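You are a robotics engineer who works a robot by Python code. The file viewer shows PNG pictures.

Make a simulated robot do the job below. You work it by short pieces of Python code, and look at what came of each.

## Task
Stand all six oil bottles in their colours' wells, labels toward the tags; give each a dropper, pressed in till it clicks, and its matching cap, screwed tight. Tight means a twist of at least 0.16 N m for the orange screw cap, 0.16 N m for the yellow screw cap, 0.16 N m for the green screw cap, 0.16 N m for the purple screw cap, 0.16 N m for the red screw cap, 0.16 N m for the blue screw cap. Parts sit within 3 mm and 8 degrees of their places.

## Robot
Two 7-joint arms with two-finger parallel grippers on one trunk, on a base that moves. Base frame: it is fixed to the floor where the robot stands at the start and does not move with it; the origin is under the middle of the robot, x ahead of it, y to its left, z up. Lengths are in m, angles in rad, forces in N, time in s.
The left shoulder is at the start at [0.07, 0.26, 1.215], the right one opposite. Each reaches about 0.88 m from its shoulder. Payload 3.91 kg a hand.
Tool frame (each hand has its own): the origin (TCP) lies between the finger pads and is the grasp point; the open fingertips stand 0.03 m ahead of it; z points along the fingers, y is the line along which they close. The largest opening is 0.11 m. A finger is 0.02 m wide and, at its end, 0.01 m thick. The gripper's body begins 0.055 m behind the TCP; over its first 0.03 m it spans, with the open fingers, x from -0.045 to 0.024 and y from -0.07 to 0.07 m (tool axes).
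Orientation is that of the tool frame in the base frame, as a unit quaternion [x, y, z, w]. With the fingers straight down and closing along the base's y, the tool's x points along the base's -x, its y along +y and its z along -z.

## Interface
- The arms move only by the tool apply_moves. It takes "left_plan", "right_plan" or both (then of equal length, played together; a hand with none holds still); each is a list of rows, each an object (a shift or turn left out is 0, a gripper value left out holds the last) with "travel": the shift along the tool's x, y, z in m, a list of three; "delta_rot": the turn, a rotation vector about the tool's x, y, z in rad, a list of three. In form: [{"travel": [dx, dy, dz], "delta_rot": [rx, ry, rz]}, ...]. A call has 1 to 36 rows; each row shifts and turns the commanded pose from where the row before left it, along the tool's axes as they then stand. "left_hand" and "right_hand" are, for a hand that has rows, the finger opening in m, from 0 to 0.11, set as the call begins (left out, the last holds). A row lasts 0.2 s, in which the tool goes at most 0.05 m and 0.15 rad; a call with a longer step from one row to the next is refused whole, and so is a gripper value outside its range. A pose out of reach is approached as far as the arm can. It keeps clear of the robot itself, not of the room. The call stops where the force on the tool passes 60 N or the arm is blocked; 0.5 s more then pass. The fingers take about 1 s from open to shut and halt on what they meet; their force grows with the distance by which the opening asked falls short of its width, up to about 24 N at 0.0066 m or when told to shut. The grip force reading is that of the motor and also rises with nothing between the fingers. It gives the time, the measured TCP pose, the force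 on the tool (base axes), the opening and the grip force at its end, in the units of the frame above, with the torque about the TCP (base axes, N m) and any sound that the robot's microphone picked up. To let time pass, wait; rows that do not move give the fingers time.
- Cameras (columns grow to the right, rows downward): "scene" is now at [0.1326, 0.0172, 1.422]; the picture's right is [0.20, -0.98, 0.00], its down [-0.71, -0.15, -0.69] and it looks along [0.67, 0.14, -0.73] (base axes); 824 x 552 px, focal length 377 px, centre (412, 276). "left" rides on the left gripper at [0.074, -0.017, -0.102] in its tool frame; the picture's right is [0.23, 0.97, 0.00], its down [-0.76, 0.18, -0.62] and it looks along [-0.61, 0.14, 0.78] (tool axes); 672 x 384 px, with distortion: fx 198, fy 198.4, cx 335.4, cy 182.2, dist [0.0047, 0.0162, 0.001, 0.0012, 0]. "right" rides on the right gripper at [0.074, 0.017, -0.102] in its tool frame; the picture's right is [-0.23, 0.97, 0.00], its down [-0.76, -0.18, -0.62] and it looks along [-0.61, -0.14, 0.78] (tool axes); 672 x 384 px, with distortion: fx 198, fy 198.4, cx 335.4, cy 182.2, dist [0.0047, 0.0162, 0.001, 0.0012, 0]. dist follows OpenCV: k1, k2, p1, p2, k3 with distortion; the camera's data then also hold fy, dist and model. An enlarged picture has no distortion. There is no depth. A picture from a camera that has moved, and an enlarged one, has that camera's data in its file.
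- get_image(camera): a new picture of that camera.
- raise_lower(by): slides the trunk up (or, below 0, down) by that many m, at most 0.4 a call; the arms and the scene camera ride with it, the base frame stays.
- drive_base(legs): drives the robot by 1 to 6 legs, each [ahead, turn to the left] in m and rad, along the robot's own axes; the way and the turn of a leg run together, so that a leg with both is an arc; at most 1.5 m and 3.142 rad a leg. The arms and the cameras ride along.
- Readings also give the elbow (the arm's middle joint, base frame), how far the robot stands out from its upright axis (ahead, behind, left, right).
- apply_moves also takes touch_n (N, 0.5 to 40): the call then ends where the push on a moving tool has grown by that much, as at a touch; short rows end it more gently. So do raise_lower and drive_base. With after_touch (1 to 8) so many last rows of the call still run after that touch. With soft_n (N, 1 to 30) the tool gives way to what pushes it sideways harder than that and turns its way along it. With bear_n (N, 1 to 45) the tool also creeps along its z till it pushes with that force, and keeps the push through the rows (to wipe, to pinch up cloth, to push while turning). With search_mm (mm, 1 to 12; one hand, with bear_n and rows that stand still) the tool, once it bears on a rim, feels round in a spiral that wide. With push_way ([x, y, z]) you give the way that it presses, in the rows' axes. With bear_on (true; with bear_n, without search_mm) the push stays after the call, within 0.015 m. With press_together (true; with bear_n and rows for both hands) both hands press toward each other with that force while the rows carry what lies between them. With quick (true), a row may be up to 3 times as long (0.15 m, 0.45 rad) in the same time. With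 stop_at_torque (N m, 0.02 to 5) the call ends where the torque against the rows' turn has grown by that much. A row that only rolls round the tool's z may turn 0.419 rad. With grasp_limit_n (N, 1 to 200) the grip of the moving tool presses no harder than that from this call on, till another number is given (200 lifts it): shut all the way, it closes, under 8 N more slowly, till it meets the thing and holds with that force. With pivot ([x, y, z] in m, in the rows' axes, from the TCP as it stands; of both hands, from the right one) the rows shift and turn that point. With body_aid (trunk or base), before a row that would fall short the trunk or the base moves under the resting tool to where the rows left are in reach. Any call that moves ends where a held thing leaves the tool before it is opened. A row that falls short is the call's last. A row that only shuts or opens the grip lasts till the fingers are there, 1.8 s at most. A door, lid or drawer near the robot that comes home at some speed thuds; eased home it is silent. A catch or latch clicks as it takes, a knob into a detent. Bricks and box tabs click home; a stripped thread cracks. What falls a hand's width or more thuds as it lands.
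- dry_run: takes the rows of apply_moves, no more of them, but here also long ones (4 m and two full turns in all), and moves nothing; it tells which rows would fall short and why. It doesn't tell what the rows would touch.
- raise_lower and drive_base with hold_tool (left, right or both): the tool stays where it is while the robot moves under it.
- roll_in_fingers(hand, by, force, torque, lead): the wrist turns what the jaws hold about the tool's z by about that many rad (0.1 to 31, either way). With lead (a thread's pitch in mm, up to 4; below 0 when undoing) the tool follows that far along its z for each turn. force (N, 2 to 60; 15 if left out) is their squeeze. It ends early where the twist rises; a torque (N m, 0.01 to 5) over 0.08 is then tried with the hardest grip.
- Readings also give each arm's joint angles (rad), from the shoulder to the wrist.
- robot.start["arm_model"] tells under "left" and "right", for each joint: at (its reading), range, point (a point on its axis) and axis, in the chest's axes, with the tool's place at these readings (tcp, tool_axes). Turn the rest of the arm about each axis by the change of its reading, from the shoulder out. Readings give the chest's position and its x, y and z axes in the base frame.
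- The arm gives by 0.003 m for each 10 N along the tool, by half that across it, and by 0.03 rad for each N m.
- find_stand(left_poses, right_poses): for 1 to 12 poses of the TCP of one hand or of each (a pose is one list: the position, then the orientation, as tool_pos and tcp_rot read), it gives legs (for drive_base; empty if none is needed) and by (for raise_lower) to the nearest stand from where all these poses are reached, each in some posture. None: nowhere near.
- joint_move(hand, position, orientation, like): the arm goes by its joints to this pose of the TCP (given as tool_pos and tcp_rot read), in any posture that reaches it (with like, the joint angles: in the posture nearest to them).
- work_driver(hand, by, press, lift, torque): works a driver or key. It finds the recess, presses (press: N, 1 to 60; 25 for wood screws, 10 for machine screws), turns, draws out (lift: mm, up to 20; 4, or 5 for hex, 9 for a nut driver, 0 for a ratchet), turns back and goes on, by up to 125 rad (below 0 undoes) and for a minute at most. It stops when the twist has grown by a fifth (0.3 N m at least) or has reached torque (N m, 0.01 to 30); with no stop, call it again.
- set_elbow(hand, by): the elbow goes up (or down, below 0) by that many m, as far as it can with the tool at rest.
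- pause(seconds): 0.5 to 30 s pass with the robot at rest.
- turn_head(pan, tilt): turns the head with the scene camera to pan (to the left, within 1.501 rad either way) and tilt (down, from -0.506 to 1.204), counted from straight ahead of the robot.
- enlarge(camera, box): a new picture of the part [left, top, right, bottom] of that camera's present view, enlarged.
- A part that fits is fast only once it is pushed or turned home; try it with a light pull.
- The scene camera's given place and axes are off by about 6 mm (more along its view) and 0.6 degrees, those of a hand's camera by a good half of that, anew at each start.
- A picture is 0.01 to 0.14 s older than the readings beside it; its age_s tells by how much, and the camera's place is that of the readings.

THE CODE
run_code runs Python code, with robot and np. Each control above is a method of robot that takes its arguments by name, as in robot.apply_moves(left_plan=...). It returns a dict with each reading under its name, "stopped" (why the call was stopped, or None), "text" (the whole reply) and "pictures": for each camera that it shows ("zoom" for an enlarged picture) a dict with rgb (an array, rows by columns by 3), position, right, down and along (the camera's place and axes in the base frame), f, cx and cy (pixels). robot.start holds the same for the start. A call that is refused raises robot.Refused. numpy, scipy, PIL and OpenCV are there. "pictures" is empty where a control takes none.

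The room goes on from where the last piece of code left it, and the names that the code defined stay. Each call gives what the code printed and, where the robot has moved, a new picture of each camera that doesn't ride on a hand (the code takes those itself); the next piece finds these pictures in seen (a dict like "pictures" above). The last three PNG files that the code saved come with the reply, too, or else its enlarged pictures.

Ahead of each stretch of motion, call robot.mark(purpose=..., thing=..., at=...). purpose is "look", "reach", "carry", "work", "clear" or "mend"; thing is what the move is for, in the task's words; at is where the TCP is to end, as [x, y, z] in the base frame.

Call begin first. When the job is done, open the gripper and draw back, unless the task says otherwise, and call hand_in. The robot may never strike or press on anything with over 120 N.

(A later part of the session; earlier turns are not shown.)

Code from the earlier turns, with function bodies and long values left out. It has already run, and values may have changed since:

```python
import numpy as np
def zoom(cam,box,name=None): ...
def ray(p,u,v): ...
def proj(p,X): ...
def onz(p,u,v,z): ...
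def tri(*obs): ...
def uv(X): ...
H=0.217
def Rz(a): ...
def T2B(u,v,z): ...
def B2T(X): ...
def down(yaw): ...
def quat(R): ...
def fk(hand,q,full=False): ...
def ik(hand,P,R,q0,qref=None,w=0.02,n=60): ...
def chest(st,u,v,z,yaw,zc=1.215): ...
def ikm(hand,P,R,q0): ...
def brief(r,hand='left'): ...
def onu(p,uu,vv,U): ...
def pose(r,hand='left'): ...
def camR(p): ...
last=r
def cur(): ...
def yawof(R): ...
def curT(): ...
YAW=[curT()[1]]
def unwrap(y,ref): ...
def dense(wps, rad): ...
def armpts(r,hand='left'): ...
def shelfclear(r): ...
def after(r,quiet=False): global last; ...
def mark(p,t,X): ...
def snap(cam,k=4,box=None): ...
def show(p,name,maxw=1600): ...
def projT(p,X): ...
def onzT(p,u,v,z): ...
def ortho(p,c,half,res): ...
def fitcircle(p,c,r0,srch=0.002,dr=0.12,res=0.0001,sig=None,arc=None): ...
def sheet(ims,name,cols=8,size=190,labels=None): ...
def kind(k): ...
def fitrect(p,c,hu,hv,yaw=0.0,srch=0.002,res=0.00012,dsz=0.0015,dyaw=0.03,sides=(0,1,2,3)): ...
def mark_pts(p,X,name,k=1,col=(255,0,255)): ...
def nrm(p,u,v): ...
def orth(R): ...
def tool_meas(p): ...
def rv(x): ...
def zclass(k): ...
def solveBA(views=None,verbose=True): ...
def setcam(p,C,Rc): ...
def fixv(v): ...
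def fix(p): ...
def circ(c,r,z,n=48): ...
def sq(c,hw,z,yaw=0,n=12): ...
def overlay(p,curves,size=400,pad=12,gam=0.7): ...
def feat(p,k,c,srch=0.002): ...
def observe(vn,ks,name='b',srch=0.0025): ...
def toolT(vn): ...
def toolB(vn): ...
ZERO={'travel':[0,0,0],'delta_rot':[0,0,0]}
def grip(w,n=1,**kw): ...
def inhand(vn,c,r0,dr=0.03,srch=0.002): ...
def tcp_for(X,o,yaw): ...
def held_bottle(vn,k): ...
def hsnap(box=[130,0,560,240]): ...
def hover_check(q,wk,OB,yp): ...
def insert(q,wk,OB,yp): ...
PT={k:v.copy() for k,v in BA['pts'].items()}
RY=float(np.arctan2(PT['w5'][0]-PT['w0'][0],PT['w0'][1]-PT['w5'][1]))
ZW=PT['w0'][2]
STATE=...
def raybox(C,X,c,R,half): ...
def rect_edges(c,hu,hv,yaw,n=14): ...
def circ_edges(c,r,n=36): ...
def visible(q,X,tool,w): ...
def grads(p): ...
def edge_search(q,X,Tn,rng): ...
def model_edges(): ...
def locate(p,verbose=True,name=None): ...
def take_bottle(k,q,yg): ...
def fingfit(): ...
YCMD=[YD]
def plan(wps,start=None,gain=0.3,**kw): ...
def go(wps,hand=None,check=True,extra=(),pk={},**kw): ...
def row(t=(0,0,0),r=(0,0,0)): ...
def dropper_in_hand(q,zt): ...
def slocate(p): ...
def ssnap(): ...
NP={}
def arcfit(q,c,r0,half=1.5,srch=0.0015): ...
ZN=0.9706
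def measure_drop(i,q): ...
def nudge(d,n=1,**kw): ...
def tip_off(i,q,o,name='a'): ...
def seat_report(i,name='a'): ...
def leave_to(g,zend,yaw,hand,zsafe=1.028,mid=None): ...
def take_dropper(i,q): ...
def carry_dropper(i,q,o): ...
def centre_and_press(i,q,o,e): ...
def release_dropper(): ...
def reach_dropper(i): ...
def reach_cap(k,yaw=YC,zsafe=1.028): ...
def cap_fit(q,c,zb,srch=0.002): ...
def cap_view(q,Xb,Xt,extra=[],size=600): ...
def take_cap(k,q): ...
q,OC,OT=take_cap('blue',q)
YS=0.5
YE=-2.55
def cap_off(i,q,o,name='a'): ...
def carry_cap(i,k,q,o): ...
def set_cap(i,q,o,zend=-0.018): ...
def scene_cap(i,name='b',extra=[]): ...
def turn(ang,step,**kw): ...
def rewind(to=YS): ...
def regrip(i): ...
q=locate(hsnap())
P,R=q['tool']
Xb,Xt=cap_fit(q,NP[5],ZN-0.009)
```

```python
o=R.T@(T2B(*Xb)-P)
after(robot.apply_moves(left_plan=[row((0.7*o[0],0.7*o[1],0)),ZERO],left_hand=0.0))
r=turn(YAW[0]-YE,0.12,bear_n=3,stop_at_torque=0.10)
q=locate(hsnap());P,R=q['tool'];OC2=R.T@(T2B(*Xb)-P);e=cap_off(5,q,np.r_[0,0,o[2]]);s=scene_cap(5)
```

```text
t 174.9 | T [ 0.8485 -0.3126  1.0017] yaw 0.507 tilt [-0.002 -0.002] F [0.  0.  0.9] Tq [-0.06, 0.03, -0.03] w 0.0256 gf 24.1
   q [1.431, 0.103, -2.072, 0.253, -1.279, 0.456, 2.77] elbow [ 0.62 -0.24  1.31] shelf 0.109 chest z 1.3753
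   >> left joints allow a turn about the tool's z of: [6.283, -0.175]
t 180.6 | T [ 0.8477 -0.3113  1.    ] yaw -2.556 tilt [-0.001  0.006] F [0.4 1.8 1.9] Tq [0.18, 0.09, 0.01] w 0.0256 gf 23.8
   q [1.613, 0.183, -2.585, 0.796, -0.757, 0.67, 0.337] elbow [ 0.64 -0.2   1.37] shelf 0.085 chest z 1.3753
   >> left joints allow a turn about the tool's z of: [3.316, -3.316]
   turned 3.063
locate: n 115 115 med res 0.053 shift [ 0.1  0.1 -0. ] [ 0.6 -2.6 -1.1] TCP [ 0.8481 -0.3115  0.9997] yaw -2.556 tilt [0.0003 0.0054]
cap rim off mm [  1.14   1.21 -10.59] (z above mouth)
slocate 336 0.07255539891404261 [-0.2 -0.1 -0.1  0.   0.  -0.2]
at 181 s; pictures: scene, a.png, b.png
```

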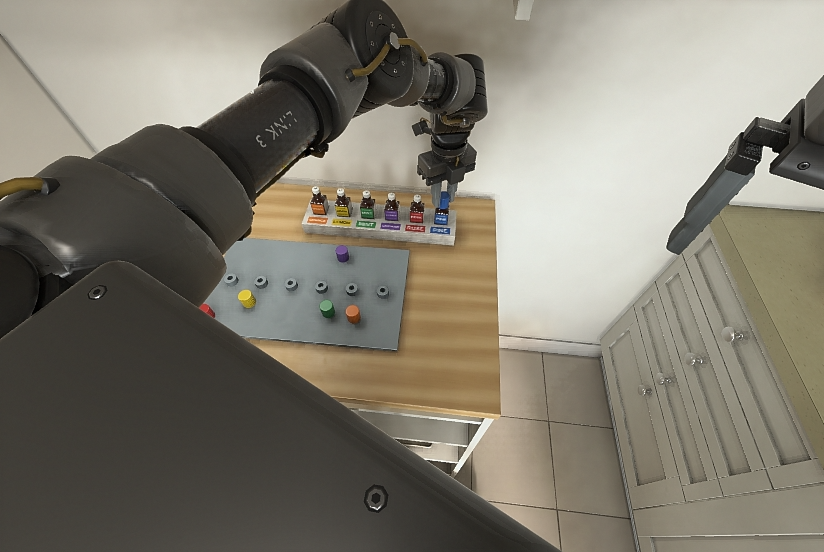

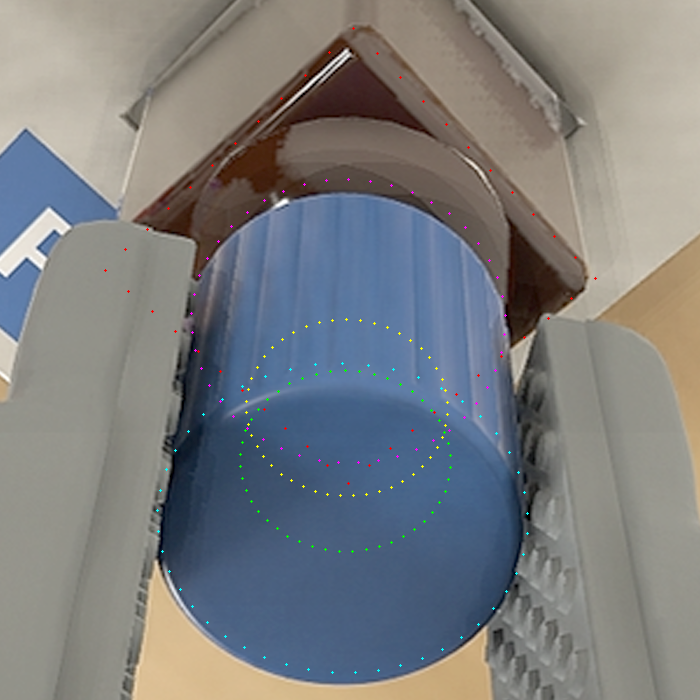

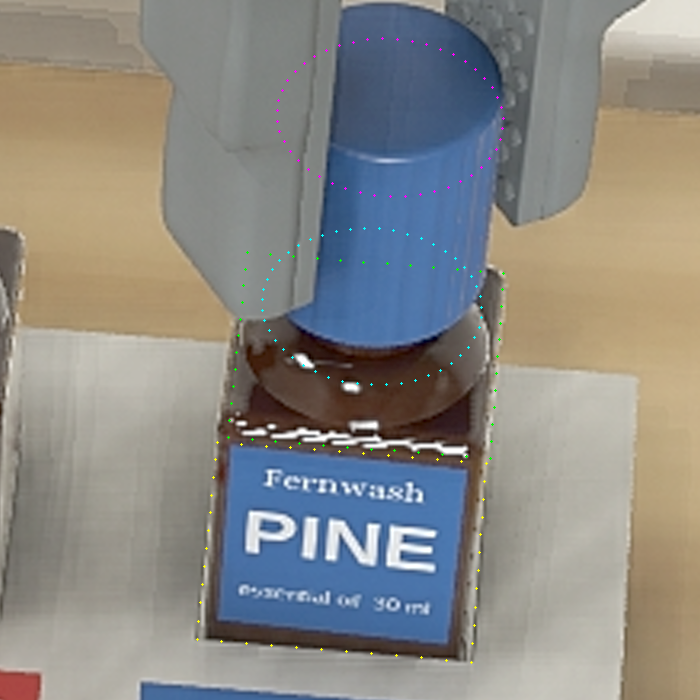

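```python
def regrip(i,zb,name='c'):
    q=locate(hsnap());P,R=q['tool'];Xb,Xt=cap_fit(q,NP[i],zb);o=R.T@(T2B(*Xb)-P);ot=R.T@(T2B(*Xt)-P);print('cap',Xb,Xt,'in tool',o,ot)
    if name: show(cap_view(q,Xb,Xt),name)
    m=0.5*(o+ot);assert np.hypot(m[0],m[1])<0.004
    after(robot.apply_moves(left_plan=[row((0.7*m[0],0.7*m[1],0)),ZERO],left_hand=0.0))
    assert 0.023<last['left_gripper_width']<0.028
    return o
r=rewind();o=regrip(5,ZN-0.0105)
r=turn(YAW[0]-YE,0.13,bear_n=3,stop_at_torque=0.10)
q=locate(hsnap());e=cap_off(5,q,np.r_[0,0,o[2]]);s=scene_cap(5)
```

```text
t 183.1 | T [ 0.8479 -0.3113  0.9993] yaw 0.502 tilt [-0.004 -0.001] F [-0.5 -0.8  0.4] Tq [-0.01, 0.04, 0.0] w 0.0356 gf 0.1
   q [1.433, 0.105, -2.105, 0.269, -1.265, 0.483, 2.789] elbow [ 0.62 -0.24  1.31] shelf 0.112 chest z 1.3738
   >> left joints allow a turn about the tool's z of: [6.283, -0.175]
locate: n 313 313 med res 0.034 shift [ 0.2 -1.4 -0.5] [-0.4 -0.3  0.7] TCP [ 0.8471 -0.3121  0.9985] yaw 0.5049 tilt [-0.0051 -0.0004]
cap [ 0.8475 -0.3119  0.9601] [ 0.8474 -0.312   0.9898] in tool [-0.0006 -0.0001  0.0384] [-0.0003 -0.0001  0.0087]
t 184.0 | T [ 0.848  -0.3113  0.999 ] yaw 0.502 tilt [-0.006 -0.001] F [-0.3 -0.6  0.2] Tq [0.02, 0.0, 0.0] w 0.0255 gf 23.7
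   q [1.436, 0.112, -2.112, 0.293, -1.255, 0.485, 2.808] elbow [ 0.62 -0.23  1.31] shelf 0.113 chest z 1.3731
   >> left joints allow a turn about the tool's z of: [6.283, -0.175]
t 189.2 | T [ 0.8479 -0.3111  0.9979] yaw -2.551 tilt [0.001 0.004] F [ 0.2 -0.4  2.5] Tq [-0.03, 0.0, 0.0] w 0.0254 gf 23.6
   q [1.613, 0.19, -2.58, 0.806, -0.752, 0.654, 0.346] elbow [ 0.64 -0.2   1.36] shelf 0.087 chest z 1.3736
   >> left joints allow a turn about the tool's z of: [3.316, -3.142]
   turned 3.054
locate: n 103 103 med res 0.048 shift [-0.   0.4 -0.3] [ 0.5 -2.  -2. ] TCP [ 0.8479 -0.3116  0.9971] yaw -2.5517 tilt [0.0057 0.002 ]
cap rim off mm [  1.16   0.93 -11.89] (z above mouth)
slocate 336 0.07440614578194119 [-0.2 -0.  -0.2  0.   0.  -0.1]
at 189 s; pictures: scene, c.png, a.png, b.png
```

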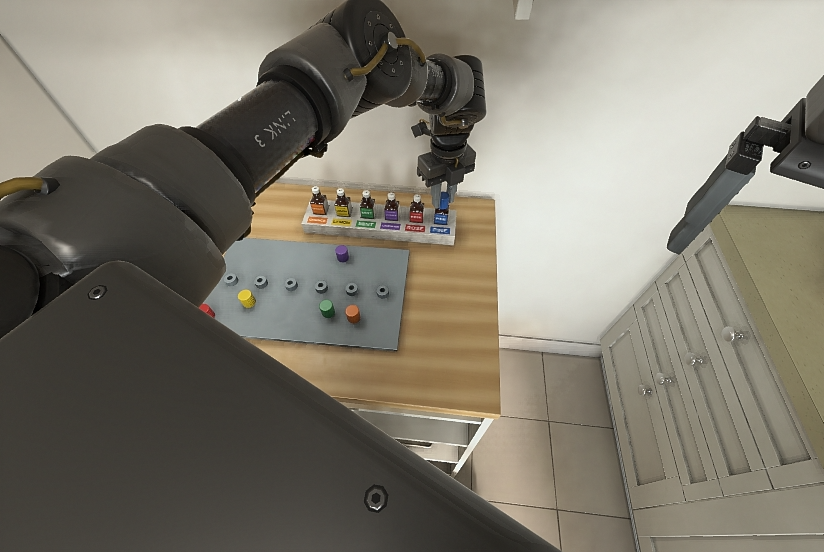

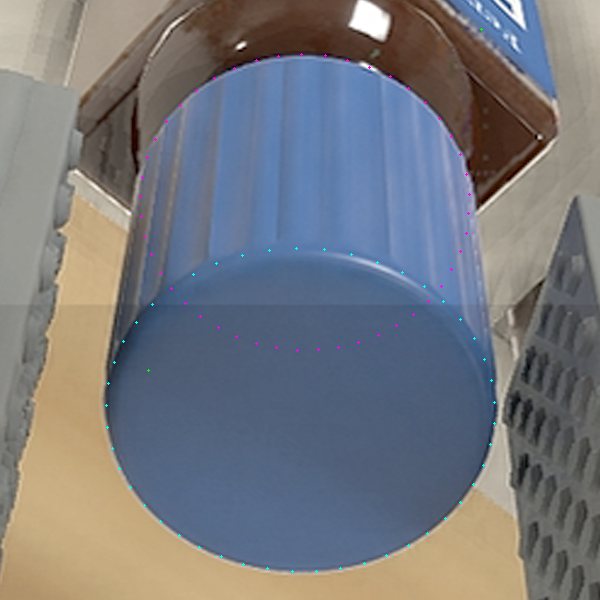

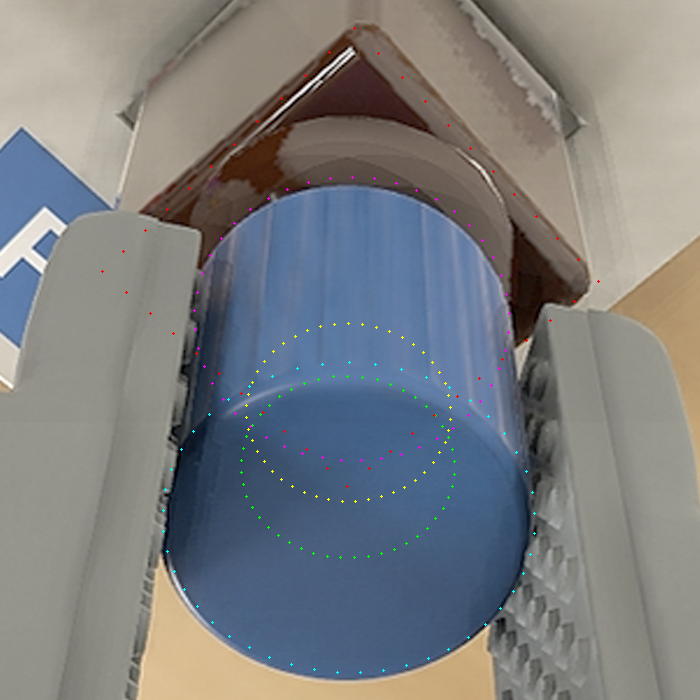

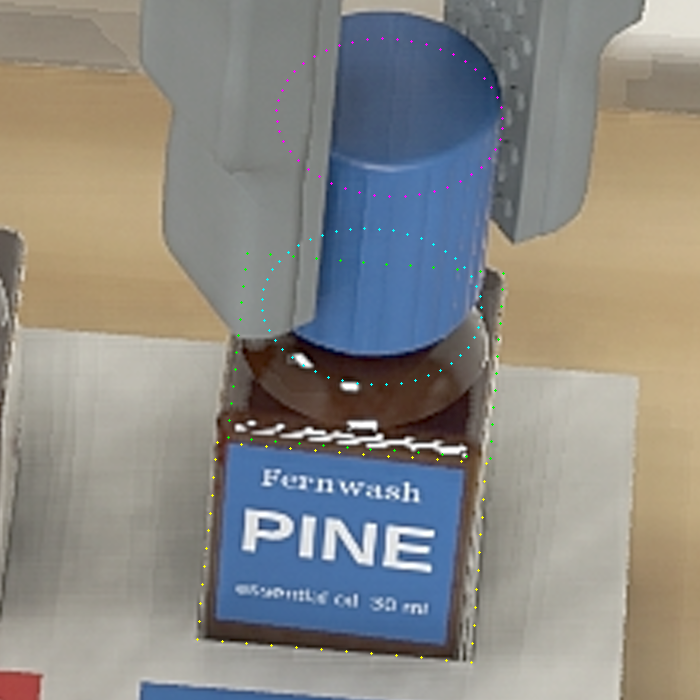

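```python
def rewind(to=YS):
    ang=to-YAW[0];k=int(np.ceil(ang/0.41))
    r=robot.apply_moves(left_plan=[ZERO]+[row((0,0,-0.0012/k),(0,0,-ang/k))]*k,left_hand=0.036)
    assert not r['stopped'],r['text']
    YAW[0]=to;YCMD[0]=to;return after(r)
r=rewind();o=regrip(5,ZN-0.0119)
r=turn(YAW[0]-YE,0.12,bear_n=3,stop_at_torque=0.10)
q=locate(hsnap());e=cap_off(5,q,np.r_[0,0,o[2]]);s=scene_cap(5)
```

```text
t 191.7 | T [ 0.8475 -0.3109  0.9984] yaw 0.504 tilt [ 0.002 -0.002] F [-0.8 -0.3 -1.1] Tq [0.02, -0.01, -0.01] w 0.0363 gf 0.1
   q [1.422, 0.101, -2.082, 0.248, -1.271, 0.463, 2.772] elbow [ 0.62 -0.24  1.3 ] shelf 0.114 chest z 1.3744
   >> left joints allow a turn about the tool's z of: [6.283, -0.175]
locate: n 311 311 med res 0.031 shift [-0.2 -1.5 -0.7] [-0.6 -0.1 -1.4] TCP [ 0.8466 -0.3115  0.9973] yaw 0.5054 tilt [ 0.002  -0.0006]
cap [ 0.8474 -0.3118  0.9587] [ 0.8472 -0.3119  0.9884] in tool [-0.0005 -0.0005  0.0386] [-0.0003 -0.0006  0.0089]
t 192.7 | T [ 0.8481 -0.3113  0.998 ] yaw 0.501 tilt [-0.002 -0.002] F [-1.1  0.5 -0.1] Tq [-0.02, -0.04, 0.01] w 0.0254 gf 24.3
   q [1.433, 0.115, -2.084, 0.29, -1.26, 0.457, 2.789] elbow [ 0.62 -0.24  1.31] shelf 0.112 chest z 1.3742
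   >> left joints allow a turn about the tool's z of: [6.283, -0.175]
t 198.4 | T [ 0.8467 -0.3108  0.9955] yaw -2.544 tilt [-0.002  0.002] F [0.2 0.5 4. ] Tq [0.0, 0.03, 0.09] w 0.0254 gf 23.7
   q [1.607, 0.187, -2.58, 0.794, -0.757, 0.665, 0.342] elbow [ 0.64 -0.2   1.36] shelf 0.088 chest z 1.3742
   >> left joints allow a turn about the tool's z of: [3.316, -3.142]
   turned 3.045
locate: n 105 105 med res 0.069 shift [-0.   0.4 -0.2] [ 0.7 -3.  -2.5] TCP [ 0.8479 -0.3115  0.9956] yaw -2.5482 tilt [-0.0003  0.0009]
cap rim off mm [  0.94   1.04 -13.61] (z above mouth)
slocate 336 0.06252888803065824 [-0.2 -0.1 -0.2  0.  -0.  -0.1]
at 198 s; pictures: scene, c.png, a.png, b.png
```

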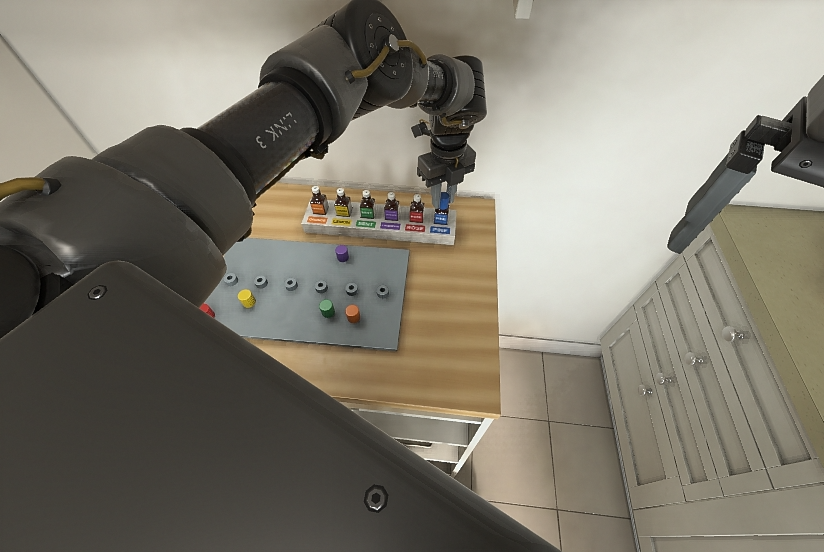

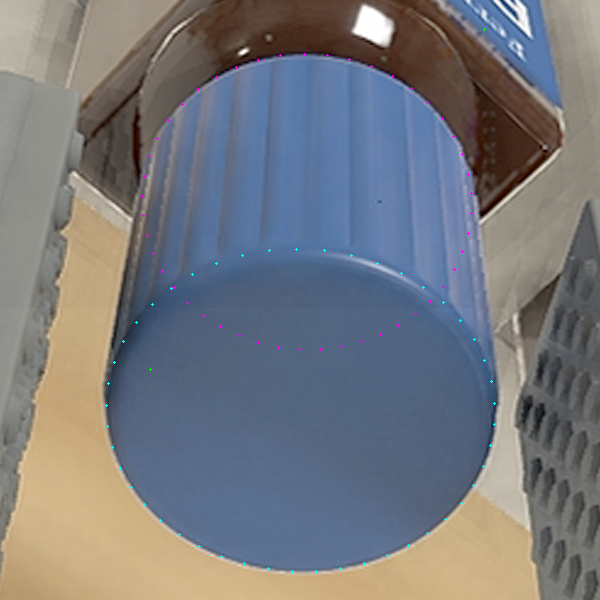

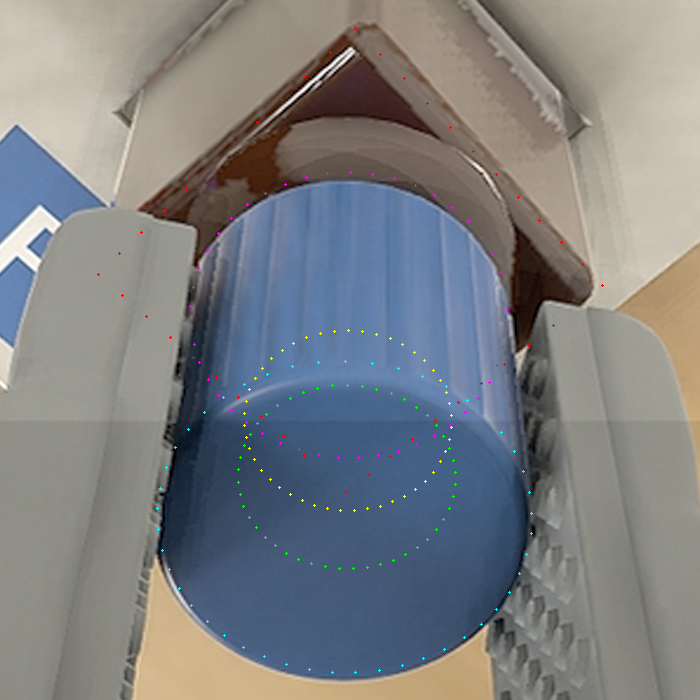

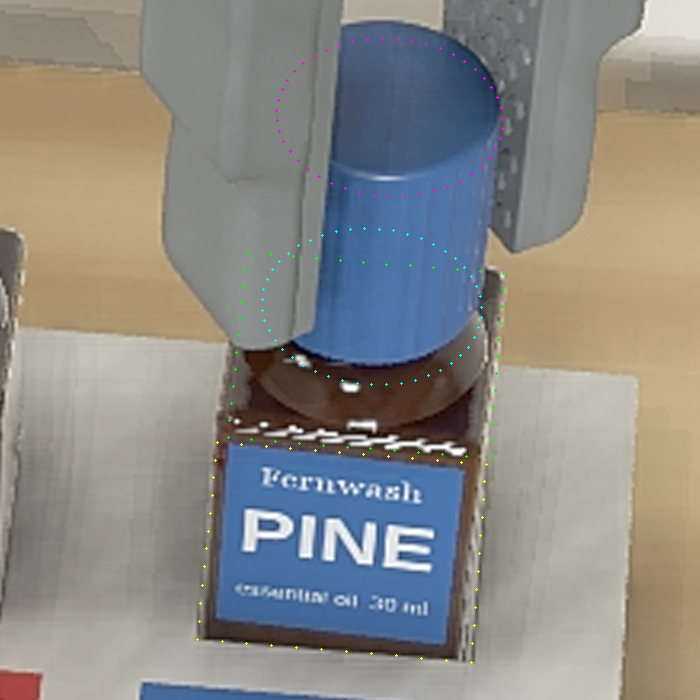

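```python
r=turn(0.16,0.02,stop_at_torque=0.14)
q=locate(hsnap());e=cap_off(5,q,np.r_[0,0,o[2]])
```

```text
t 201.2 | T [ 0.847  -0.3107  0.9955] yaw -2.703 tilt [-0.002  0.004] F [-1.6 -0.4  3.5] Tq [-0.02, 0.06, 0.15] w 0.0254 gf 24.0
   q [1.564, 0.195, -2.416, 0.695, -0.944, 0.609, 0.01] elbow [ 0.64 -0.2   1.34] shelf 0.095 chest z 1.3695
   >> left joints allow a turn about the tool's z of: [3.142, -3.316]
   turned 0.159
locate: n 44 44 med res 0.025 shift [ 0.6 -0.  -0.3] [-0.1 -0.4 -0.5] TCP [ 0.8483 -0.3116  0.9953] yaw -2.702 tilt [-0.0038  0.0025]
cap rim off mm [  1.21   0.96 -13.93] (z above mouth)
at 201 s; pictures: scene, a.png
```

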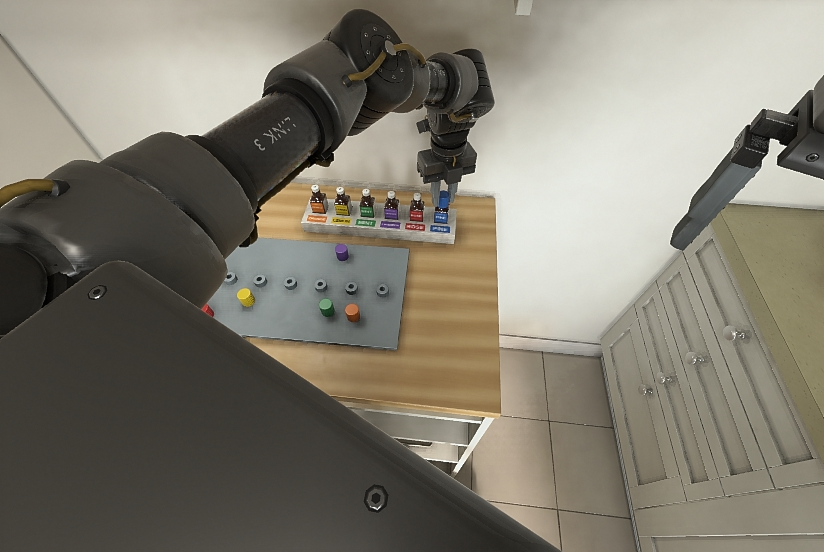

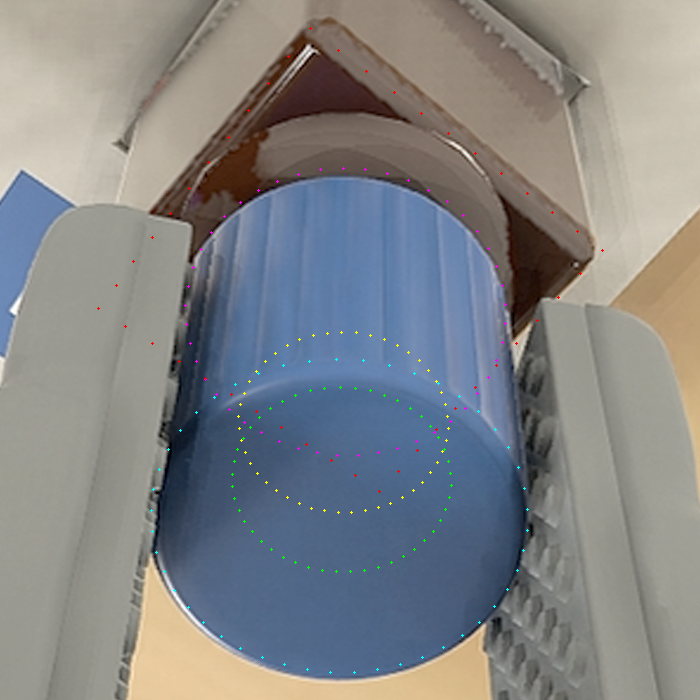

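```python
r=rewind(-1.7);o=regrip(5,ZN-0.0138)
r=turn(0.7,0.05,stop_at_torque=0.22)
T_=[r['left_torque'][2]]
q=locate(hsnap());e=cap_off(5,q,np.r_[0,0,o[2]]);s=scene_cap(5)
```

```text
t 202.7 | T [ 0.847  -0.3104  0.9956] yaw -1.702 tilt [0. 0.] F [ 0.7 -0.5 -0.1] Tq [0.0, -0.01, 0.0] w 0.0366 gf 0.1
   q [1.47, 0.168, -2.119, 0.449, -1.206, 0.452, 0.7] elbow [ 0.63 -0.22  1.32] shelf 0.107 chest z 1.3699
   >> left joints allow a turn about the tool's z of: [4.189, -2.443]
locate: n 81 81 med res 0.036 shift [ 0.2 -0.5 -0.2] [-0.4 -0.3 -0.4] TCP [ 0.848  -0.3109  0.9953] yaw -1.7015 tilt [ 0.0009 -0.0011]
cap [ 0.8476 -0.3117  0.9568] [ 0.8476 -0.3117  0.9865] in tool [-0.0008 -0.0004  0.0385] [-0.0008 -0.0003  0.0088]
t 203.7 | T [ 0.8469 -0.311   0.996 ] yaw -1.704 tilt [-0.002 -0.001] F [0.3 0.2 0.2] Tq [0.0, 0.0, 0.04] w 0.0254 gf 24.3
   q [1.47, 0.166, -2.122, 0.447, -1.206, 0.454, 0.698] elbow [ 0.63 -0.22  1.32] shelf 0.108 chest z 1.3694
   >> left joints allow a turn about the tool's z of: [4.189, -2.443]
t 204.8 | T [ 0.8469 -0.3103  0.9956] yaw -1.788 tilt [0.004 0.005] F [-0.6  0.1  0.6] Tq [0.02, 0.03, 0.02] w 0.0254 gf 23.9
   q [1.475, 0.175, -2.121, 0.475, -1.199, 0.44, 0.634] elbow [ 0.63 -0.22  1.32] shelf 0.106 chest z 1.3694
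   >> left joints allow a turn about the tool's z of: [4.014, -2.443]
   >> stopped in row 3 (left hand): the torque grew by the amount asked; the commanded pose is now the measured one
   turned 0.083
locate: n 79 79 med res 0.026 shift [ 0.6 -0.1 -0.6] [-0.2 -0.5 -0.6] TCP [ 0.848  -0.3114  0.9951] yaw -1.7867 tilt [0.005  0.0034]
cap rim off mm [  1.2    1.15 -13.96] (z above mouth)
slocate 336 0.06251290802010531 [-0.2 -0.2 -0.1  0.   0.  -0.1]
at 205 s; pictures: scene, c.png, a.png, b.png
```

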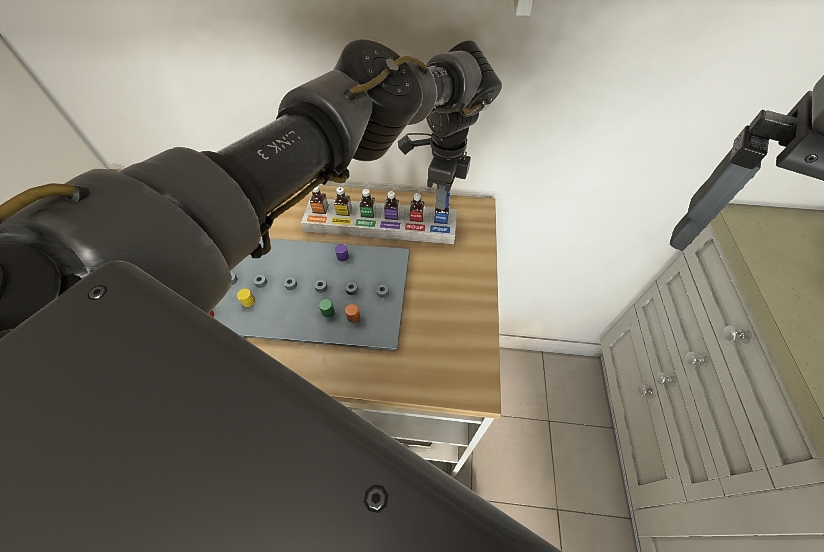

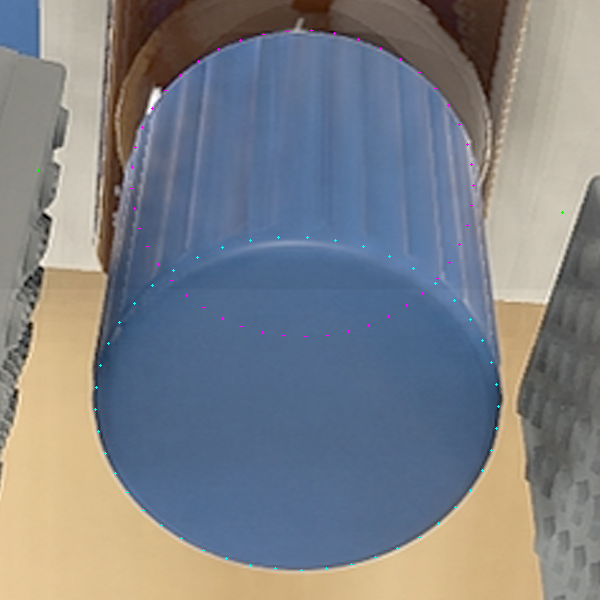

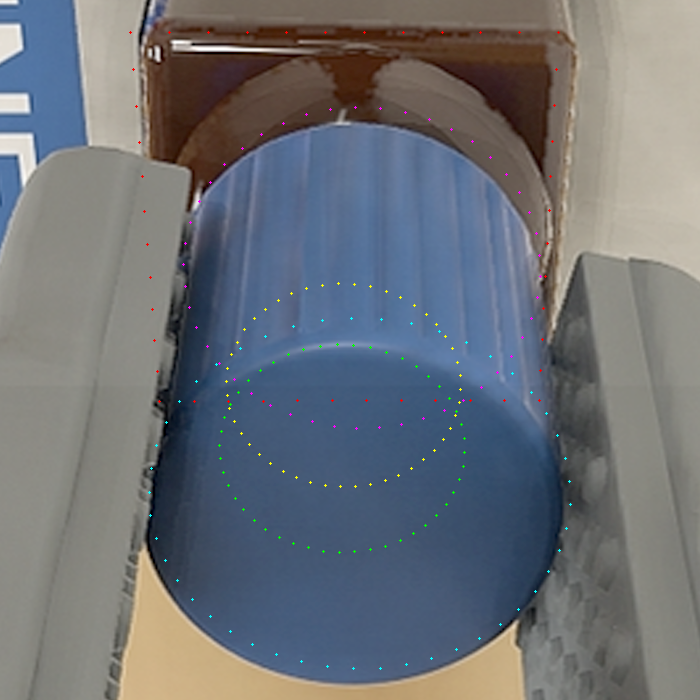

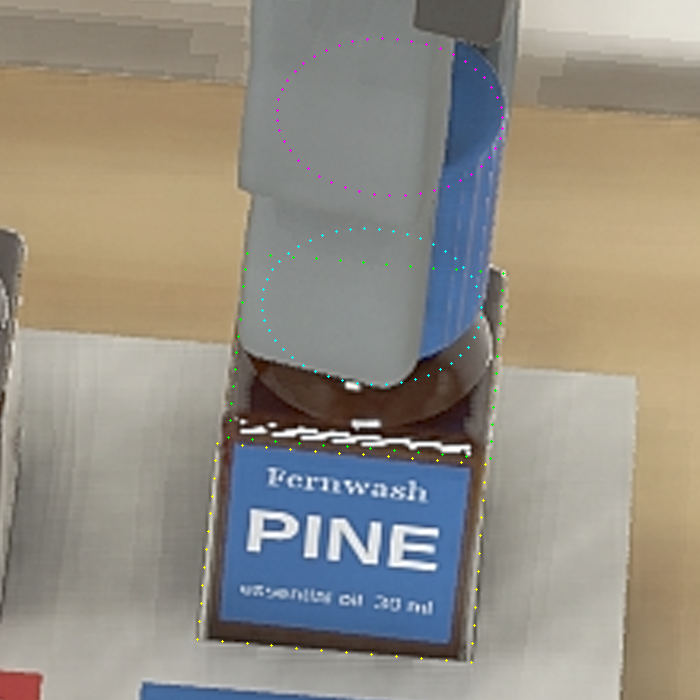

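```python
r=turn(0.06,0.015,stop_at_torque=0.34)
r=after(robot.pause(seconds=0.5))
```

```text
t 205.8 | T [ 0.847  -0.31    0.9956] yaw -1.833 tilt [0.002 0.004] F [-0.5  1.9  0.7] Tq [0.02, 0.0, 0.28] w 0.0254 gf 24.0
   q [1.478, 0.175, -2.135, 0.482, -1.19, 0.452, 0.597] elbow [ 0.63 -0.21  1.32] shelf 0.106 chest z 1.3694
   >> left joints allow a turn about the tool's z of: [4.014, -2.618]
   turned 0.045
t 206.3 | T [ 0.847  -0.3101  0.9956] yaw -1.834 tilt [0.004 0.005] F [-0.7  2.2 -0.1] Tq [-0.01, 0.06, 0.27] w 0.0254 gf 24.3
   q [1.478, 0.173, -2.136, 0.48, -1.19, 0.454, 0.597] elbow [ 0.63 -0.21  1.32] shelf 0.106 chest z 1.3694
at 206 s; pictures: scene
```

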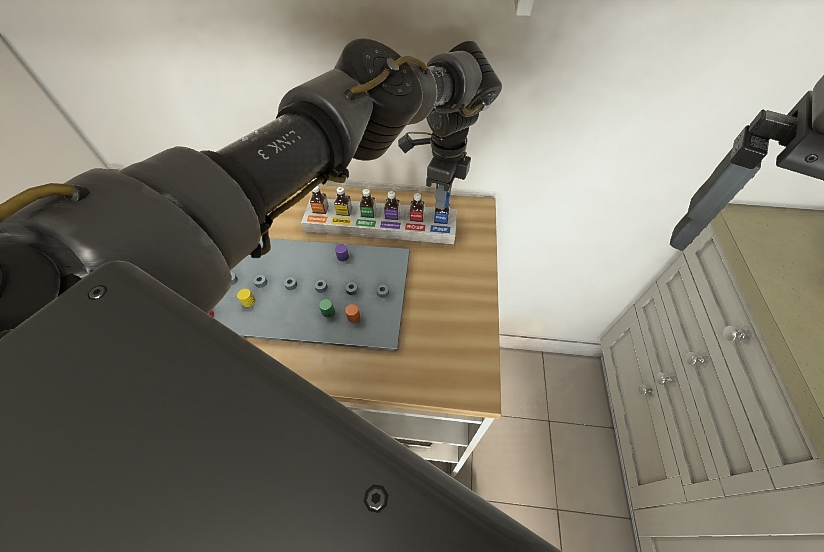

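```python
def release_cap(k):
    c0=curT()[0];mark('clear',k+' screw cap',(c0[0],c0[1],1.03));grip(0.037);STATE['held']=None;YCMD[0]=YAW[0]
    assert last['left_gripper_width']>0.032
def remeasure(idx):
    s=slocate(ssnap());ims=[]
    for i in idx:
        X,rr,vis=fitcircle(s,np.r_[NP[i][:2],ZN+0.008],0.00797,srch=0.002,dr=0.03);ims.append(vis);d=(X-NP[i])[:2];print(i,X,(d*1000).round(1),round(rr*1000,2))
        if abs(rr-0.008)<0.00012 and np.linalg.norm(d)<0.0012: NP[i]=np.r_[X[:2],ZN]
    return s,ims
release_cap('blue')
q=reach_cap('red',yaw=-0.6,zsafe=1.032)
s,ims=remeasure([0,1,2,3,4]);show(s,'b')
q,OC,OT=take_cap('red',q)
YS=0.7;YE=-2.6
q,e=carry_cap(4,'red',q,OC)
```

```text
t 207.1 | T [ 0.8471 -0.3113  0.9956] yaw -1.844 tilt [0.004 0.005] F [-0.2  0.1  0.7] Tq [0.01, -0.04, -0.02] w 0.0372 gf 0.1
   q [1.478, 0.171, -2.14, 0.48, -1.189, 0.457, 0.59] elbow [ 0.63 -0.21  1.32] shelf 0.107 chest z 1.3694
   >> left joints allow a turn about the tool's z of: [4.014, -2.618]
t 211.3 | T [0.5455 0.1433 0.9279] yaw -0.601 tilt [0.004 0.   ] F [-1.  -0.2  0.1] Tq [-0.02, 0.0, 0.0] w 0.04 gf 0.1
   q [1.25, 1.667, -2.056, 1.939, -0.787, -0.237, 1.574] elbow [0.42 0.26 1.36] shelf 0.275 chest z 1.3695
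   >> left joints allow a turn about the tool's z of: [4.538, -1.396]
few edges
cap top in tool (map) [-0.0011 -0.0014  0.0099]
slocate 336 0.07410743811696377 [-0.3 -0.1 -0.2  0.   0.  -0.1]
0 [ 0.8466 -0.0215  0.9786] [-0.  0.] 8.0
1 [ 0.8463 -0.0793  0.9786] [ 0. -0.] 8.01
2 [ 0.847  -0.1384  0.9786] [-0.   0.1] 8.01
3 [ 0.8464 -0.1957  0.9786] [-0.1  0. ] 7.99
4 [ 0.847  -0.2543  0.9786] [-0.   0.1] 8.0
before: bottom [-0.0003 -0.0017  0.0395] top [ 0.     -0.0017  0.0098]
t 212.0 | T [0.5457 0.1404 0.928 ] yaw -0.601 tilt [0.005 0.002] F [-0.7  0.1 -0.2] Tq [-0.01, 0.0, 0.02] w 0.0254 gf 24.3
   q [1.248, 1.663, -2.056, 1.943, -0.789, -0.241, 1.581] elbow [0.42 0.26 1.36] shelf 0.275 chest z 1.3695
   >> left joints allow a turn about the tool's z of: [4.538, -1.396]
few edges
in hand: bottom [-0.0003 -0.0003  0.0402] top [-0.0003 -0.0001  0.0105]
t 215.8 | T [ 0.8455 -0.255   1.0256] yaw 0.703 tilt [0.003 0.003] F [ 0.3 -0.5 -0.6] Tq [0.01, 0.02, -0.02] w 0.0254 gf 23.9
   q [1.464, 0.419, -1.66, 0.707, -1.412, 0.033, 3.004] elbow [ 0.65 -0.13  1.33] shelf 0.079 chest z 1.3688
   >> left joints allow a turn about the tool's z of: [6.283, 0.0]
locate: n 331 330 med res 0.044 shift [-0.5 -0.9  0.3] [-0.3 -1.4  0.1] TCP [ 0.8446 -0.2557  1.0251] yaw 0.7011 tilt [0.0054 0.0038]
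cap rim off mm [-1.78 -1.42 14.28] (z above mouth)
at 216 s; pictures: scene, b.png, c.png, a.png
```

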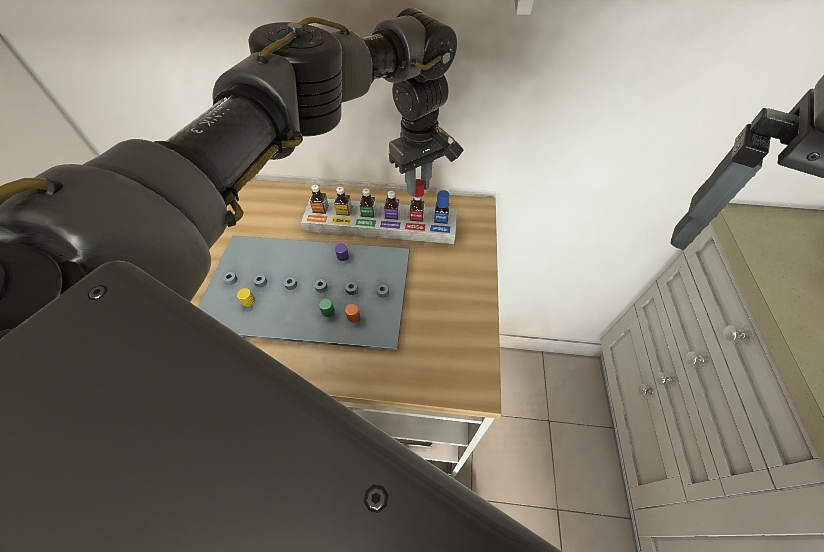

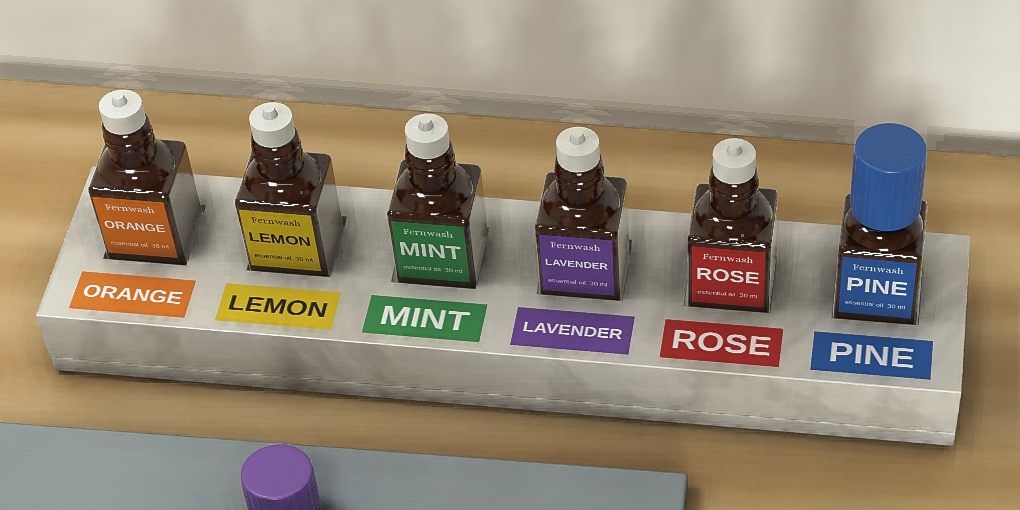

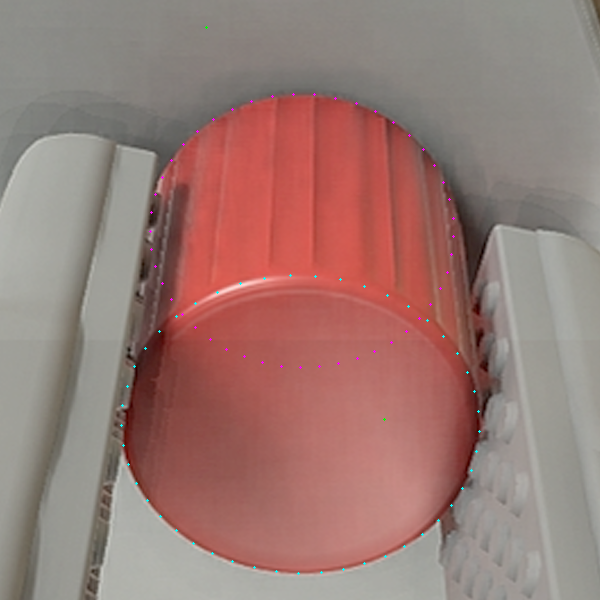

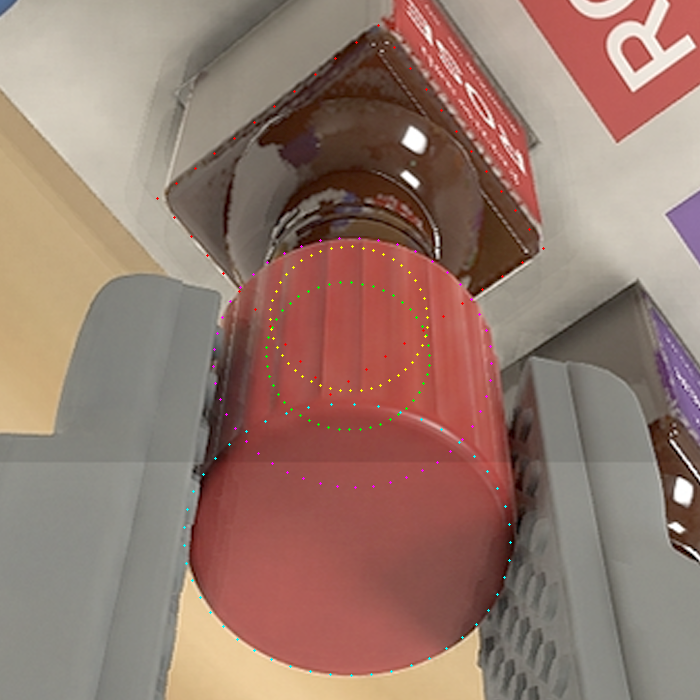

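```python
YS=0.6;YE=-2.62;LEAD=0.003/(2*np.pi)
def screw(segs,pre=0.0,**kw):
    """segs: (angle, step) pieces; the tool follows the thread's lead"""
    rows=[];ang=0
    for a_,st in segs:
        if a_<=1e-3: continue
        k=int(np.ceil(a_/st));rows+=[row((0,0,LEAD*a_/k),(0,0,a_/k)) for _ in range(k)];ang+=a_
    rows[0]['travel'][2]+=pre;y0=YAW[0];assert len(rows)<=36,len(rows)
    r=robot.apply_moves(left_plan=rows,**kw)
    P,R=pose(r);ym=yawof(R)-H;d=((y0-ym)+0.5)%(2*np.pi)-0.5
    YAW[0]=y0-d;YCMD[0]=YAW[0] if r['stopped'] else y0-ang;after(r);print('   turned',round(d,3));return r,d
q,e=set_cap(4,q,OC)
assert -0.0095<e[2]<-0.006 and np.hypot(e[0],e[1])<0.002
mark('work','red screw cap',tcp_for((NP[4][0],NP[4][1],ZN-0.0138),OC,0))
r,d=screw([(0.6,0.2),(YAW[0]-YE-0.6,0.33)],pre=0.001,stop_at_torque=0.13);TOT=d
q=locate(hsnap());e=cap_off(4,q,OC);s=scene_cap(4)
```

```text
t 217.9 | T [ 0.8488 -0.2533  1.0033] yaw 0.598 tilt [-0.001  0.004] F [-0.3 -0.5  0.7] Tq [0.0, 0.03, -0.02] w 0.0254 gf 23.7
   q [1.435, 0.389, -1.698, 0.632, -1.363, 0.066, 2.862] elbow [ 0.65 -0.14  1.31] shelf 0.096 chest z 1.3688
   >> left joints allow a turn about the tool's z of: [6.283, -0.349]
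   >> stopped in row 8 (left hand): the force on the tool changed by as much as was asked; the commanded pose now lies on the row's line, as far along as the tool got
locate: n 319 319 med res 0.04 shift [ 0.3 -0.7 -0.2] [-0.9 -0.4 -0.5] TCP [ 0.8476 -0.2544  1.0029] yaw 0.5975 tilt [0.001  0.0023]
cap rim off mm [ 1.06 -0.15 -7.89] (z above mouth)
t 220.6 | T [ 0.8477 -0.2528  1.002 ] yaw -2.62 tilt [-0.006 -0.003] F [-2.4 -1.4  2.7] Tq [-0.15, 0.13, 0.0] w 0.0254 gf 23.7
   q [1.573, 0.384, -2.203, 0.836, -1.073, 0.412, -0.054] elbow [ 0.65 -0.14  1.35] shelf 0.08 chest z 1.3691
   >> left joints allow a turn about the tool's z of: [3.142, -3.491]
   turned 3.218
locate: n 91 91 med res 0.066 shift [-0.3  0.2 -0.2] [ 0.6 -2.5 -2.5] TCP [ 0.8483 -0.2535  1.0015] yaw -2.6215 tilt [-0.0023 -0.0045]
cap rim off mm [ 0.75  0.77 -9.28] (z above mouth)
slocate 336 0.07272137764229815 [-0.2 -0.1 -0.1  0.1 -0.  -0.1]
at 221 s; pictures: scene, a.png, b.png
```

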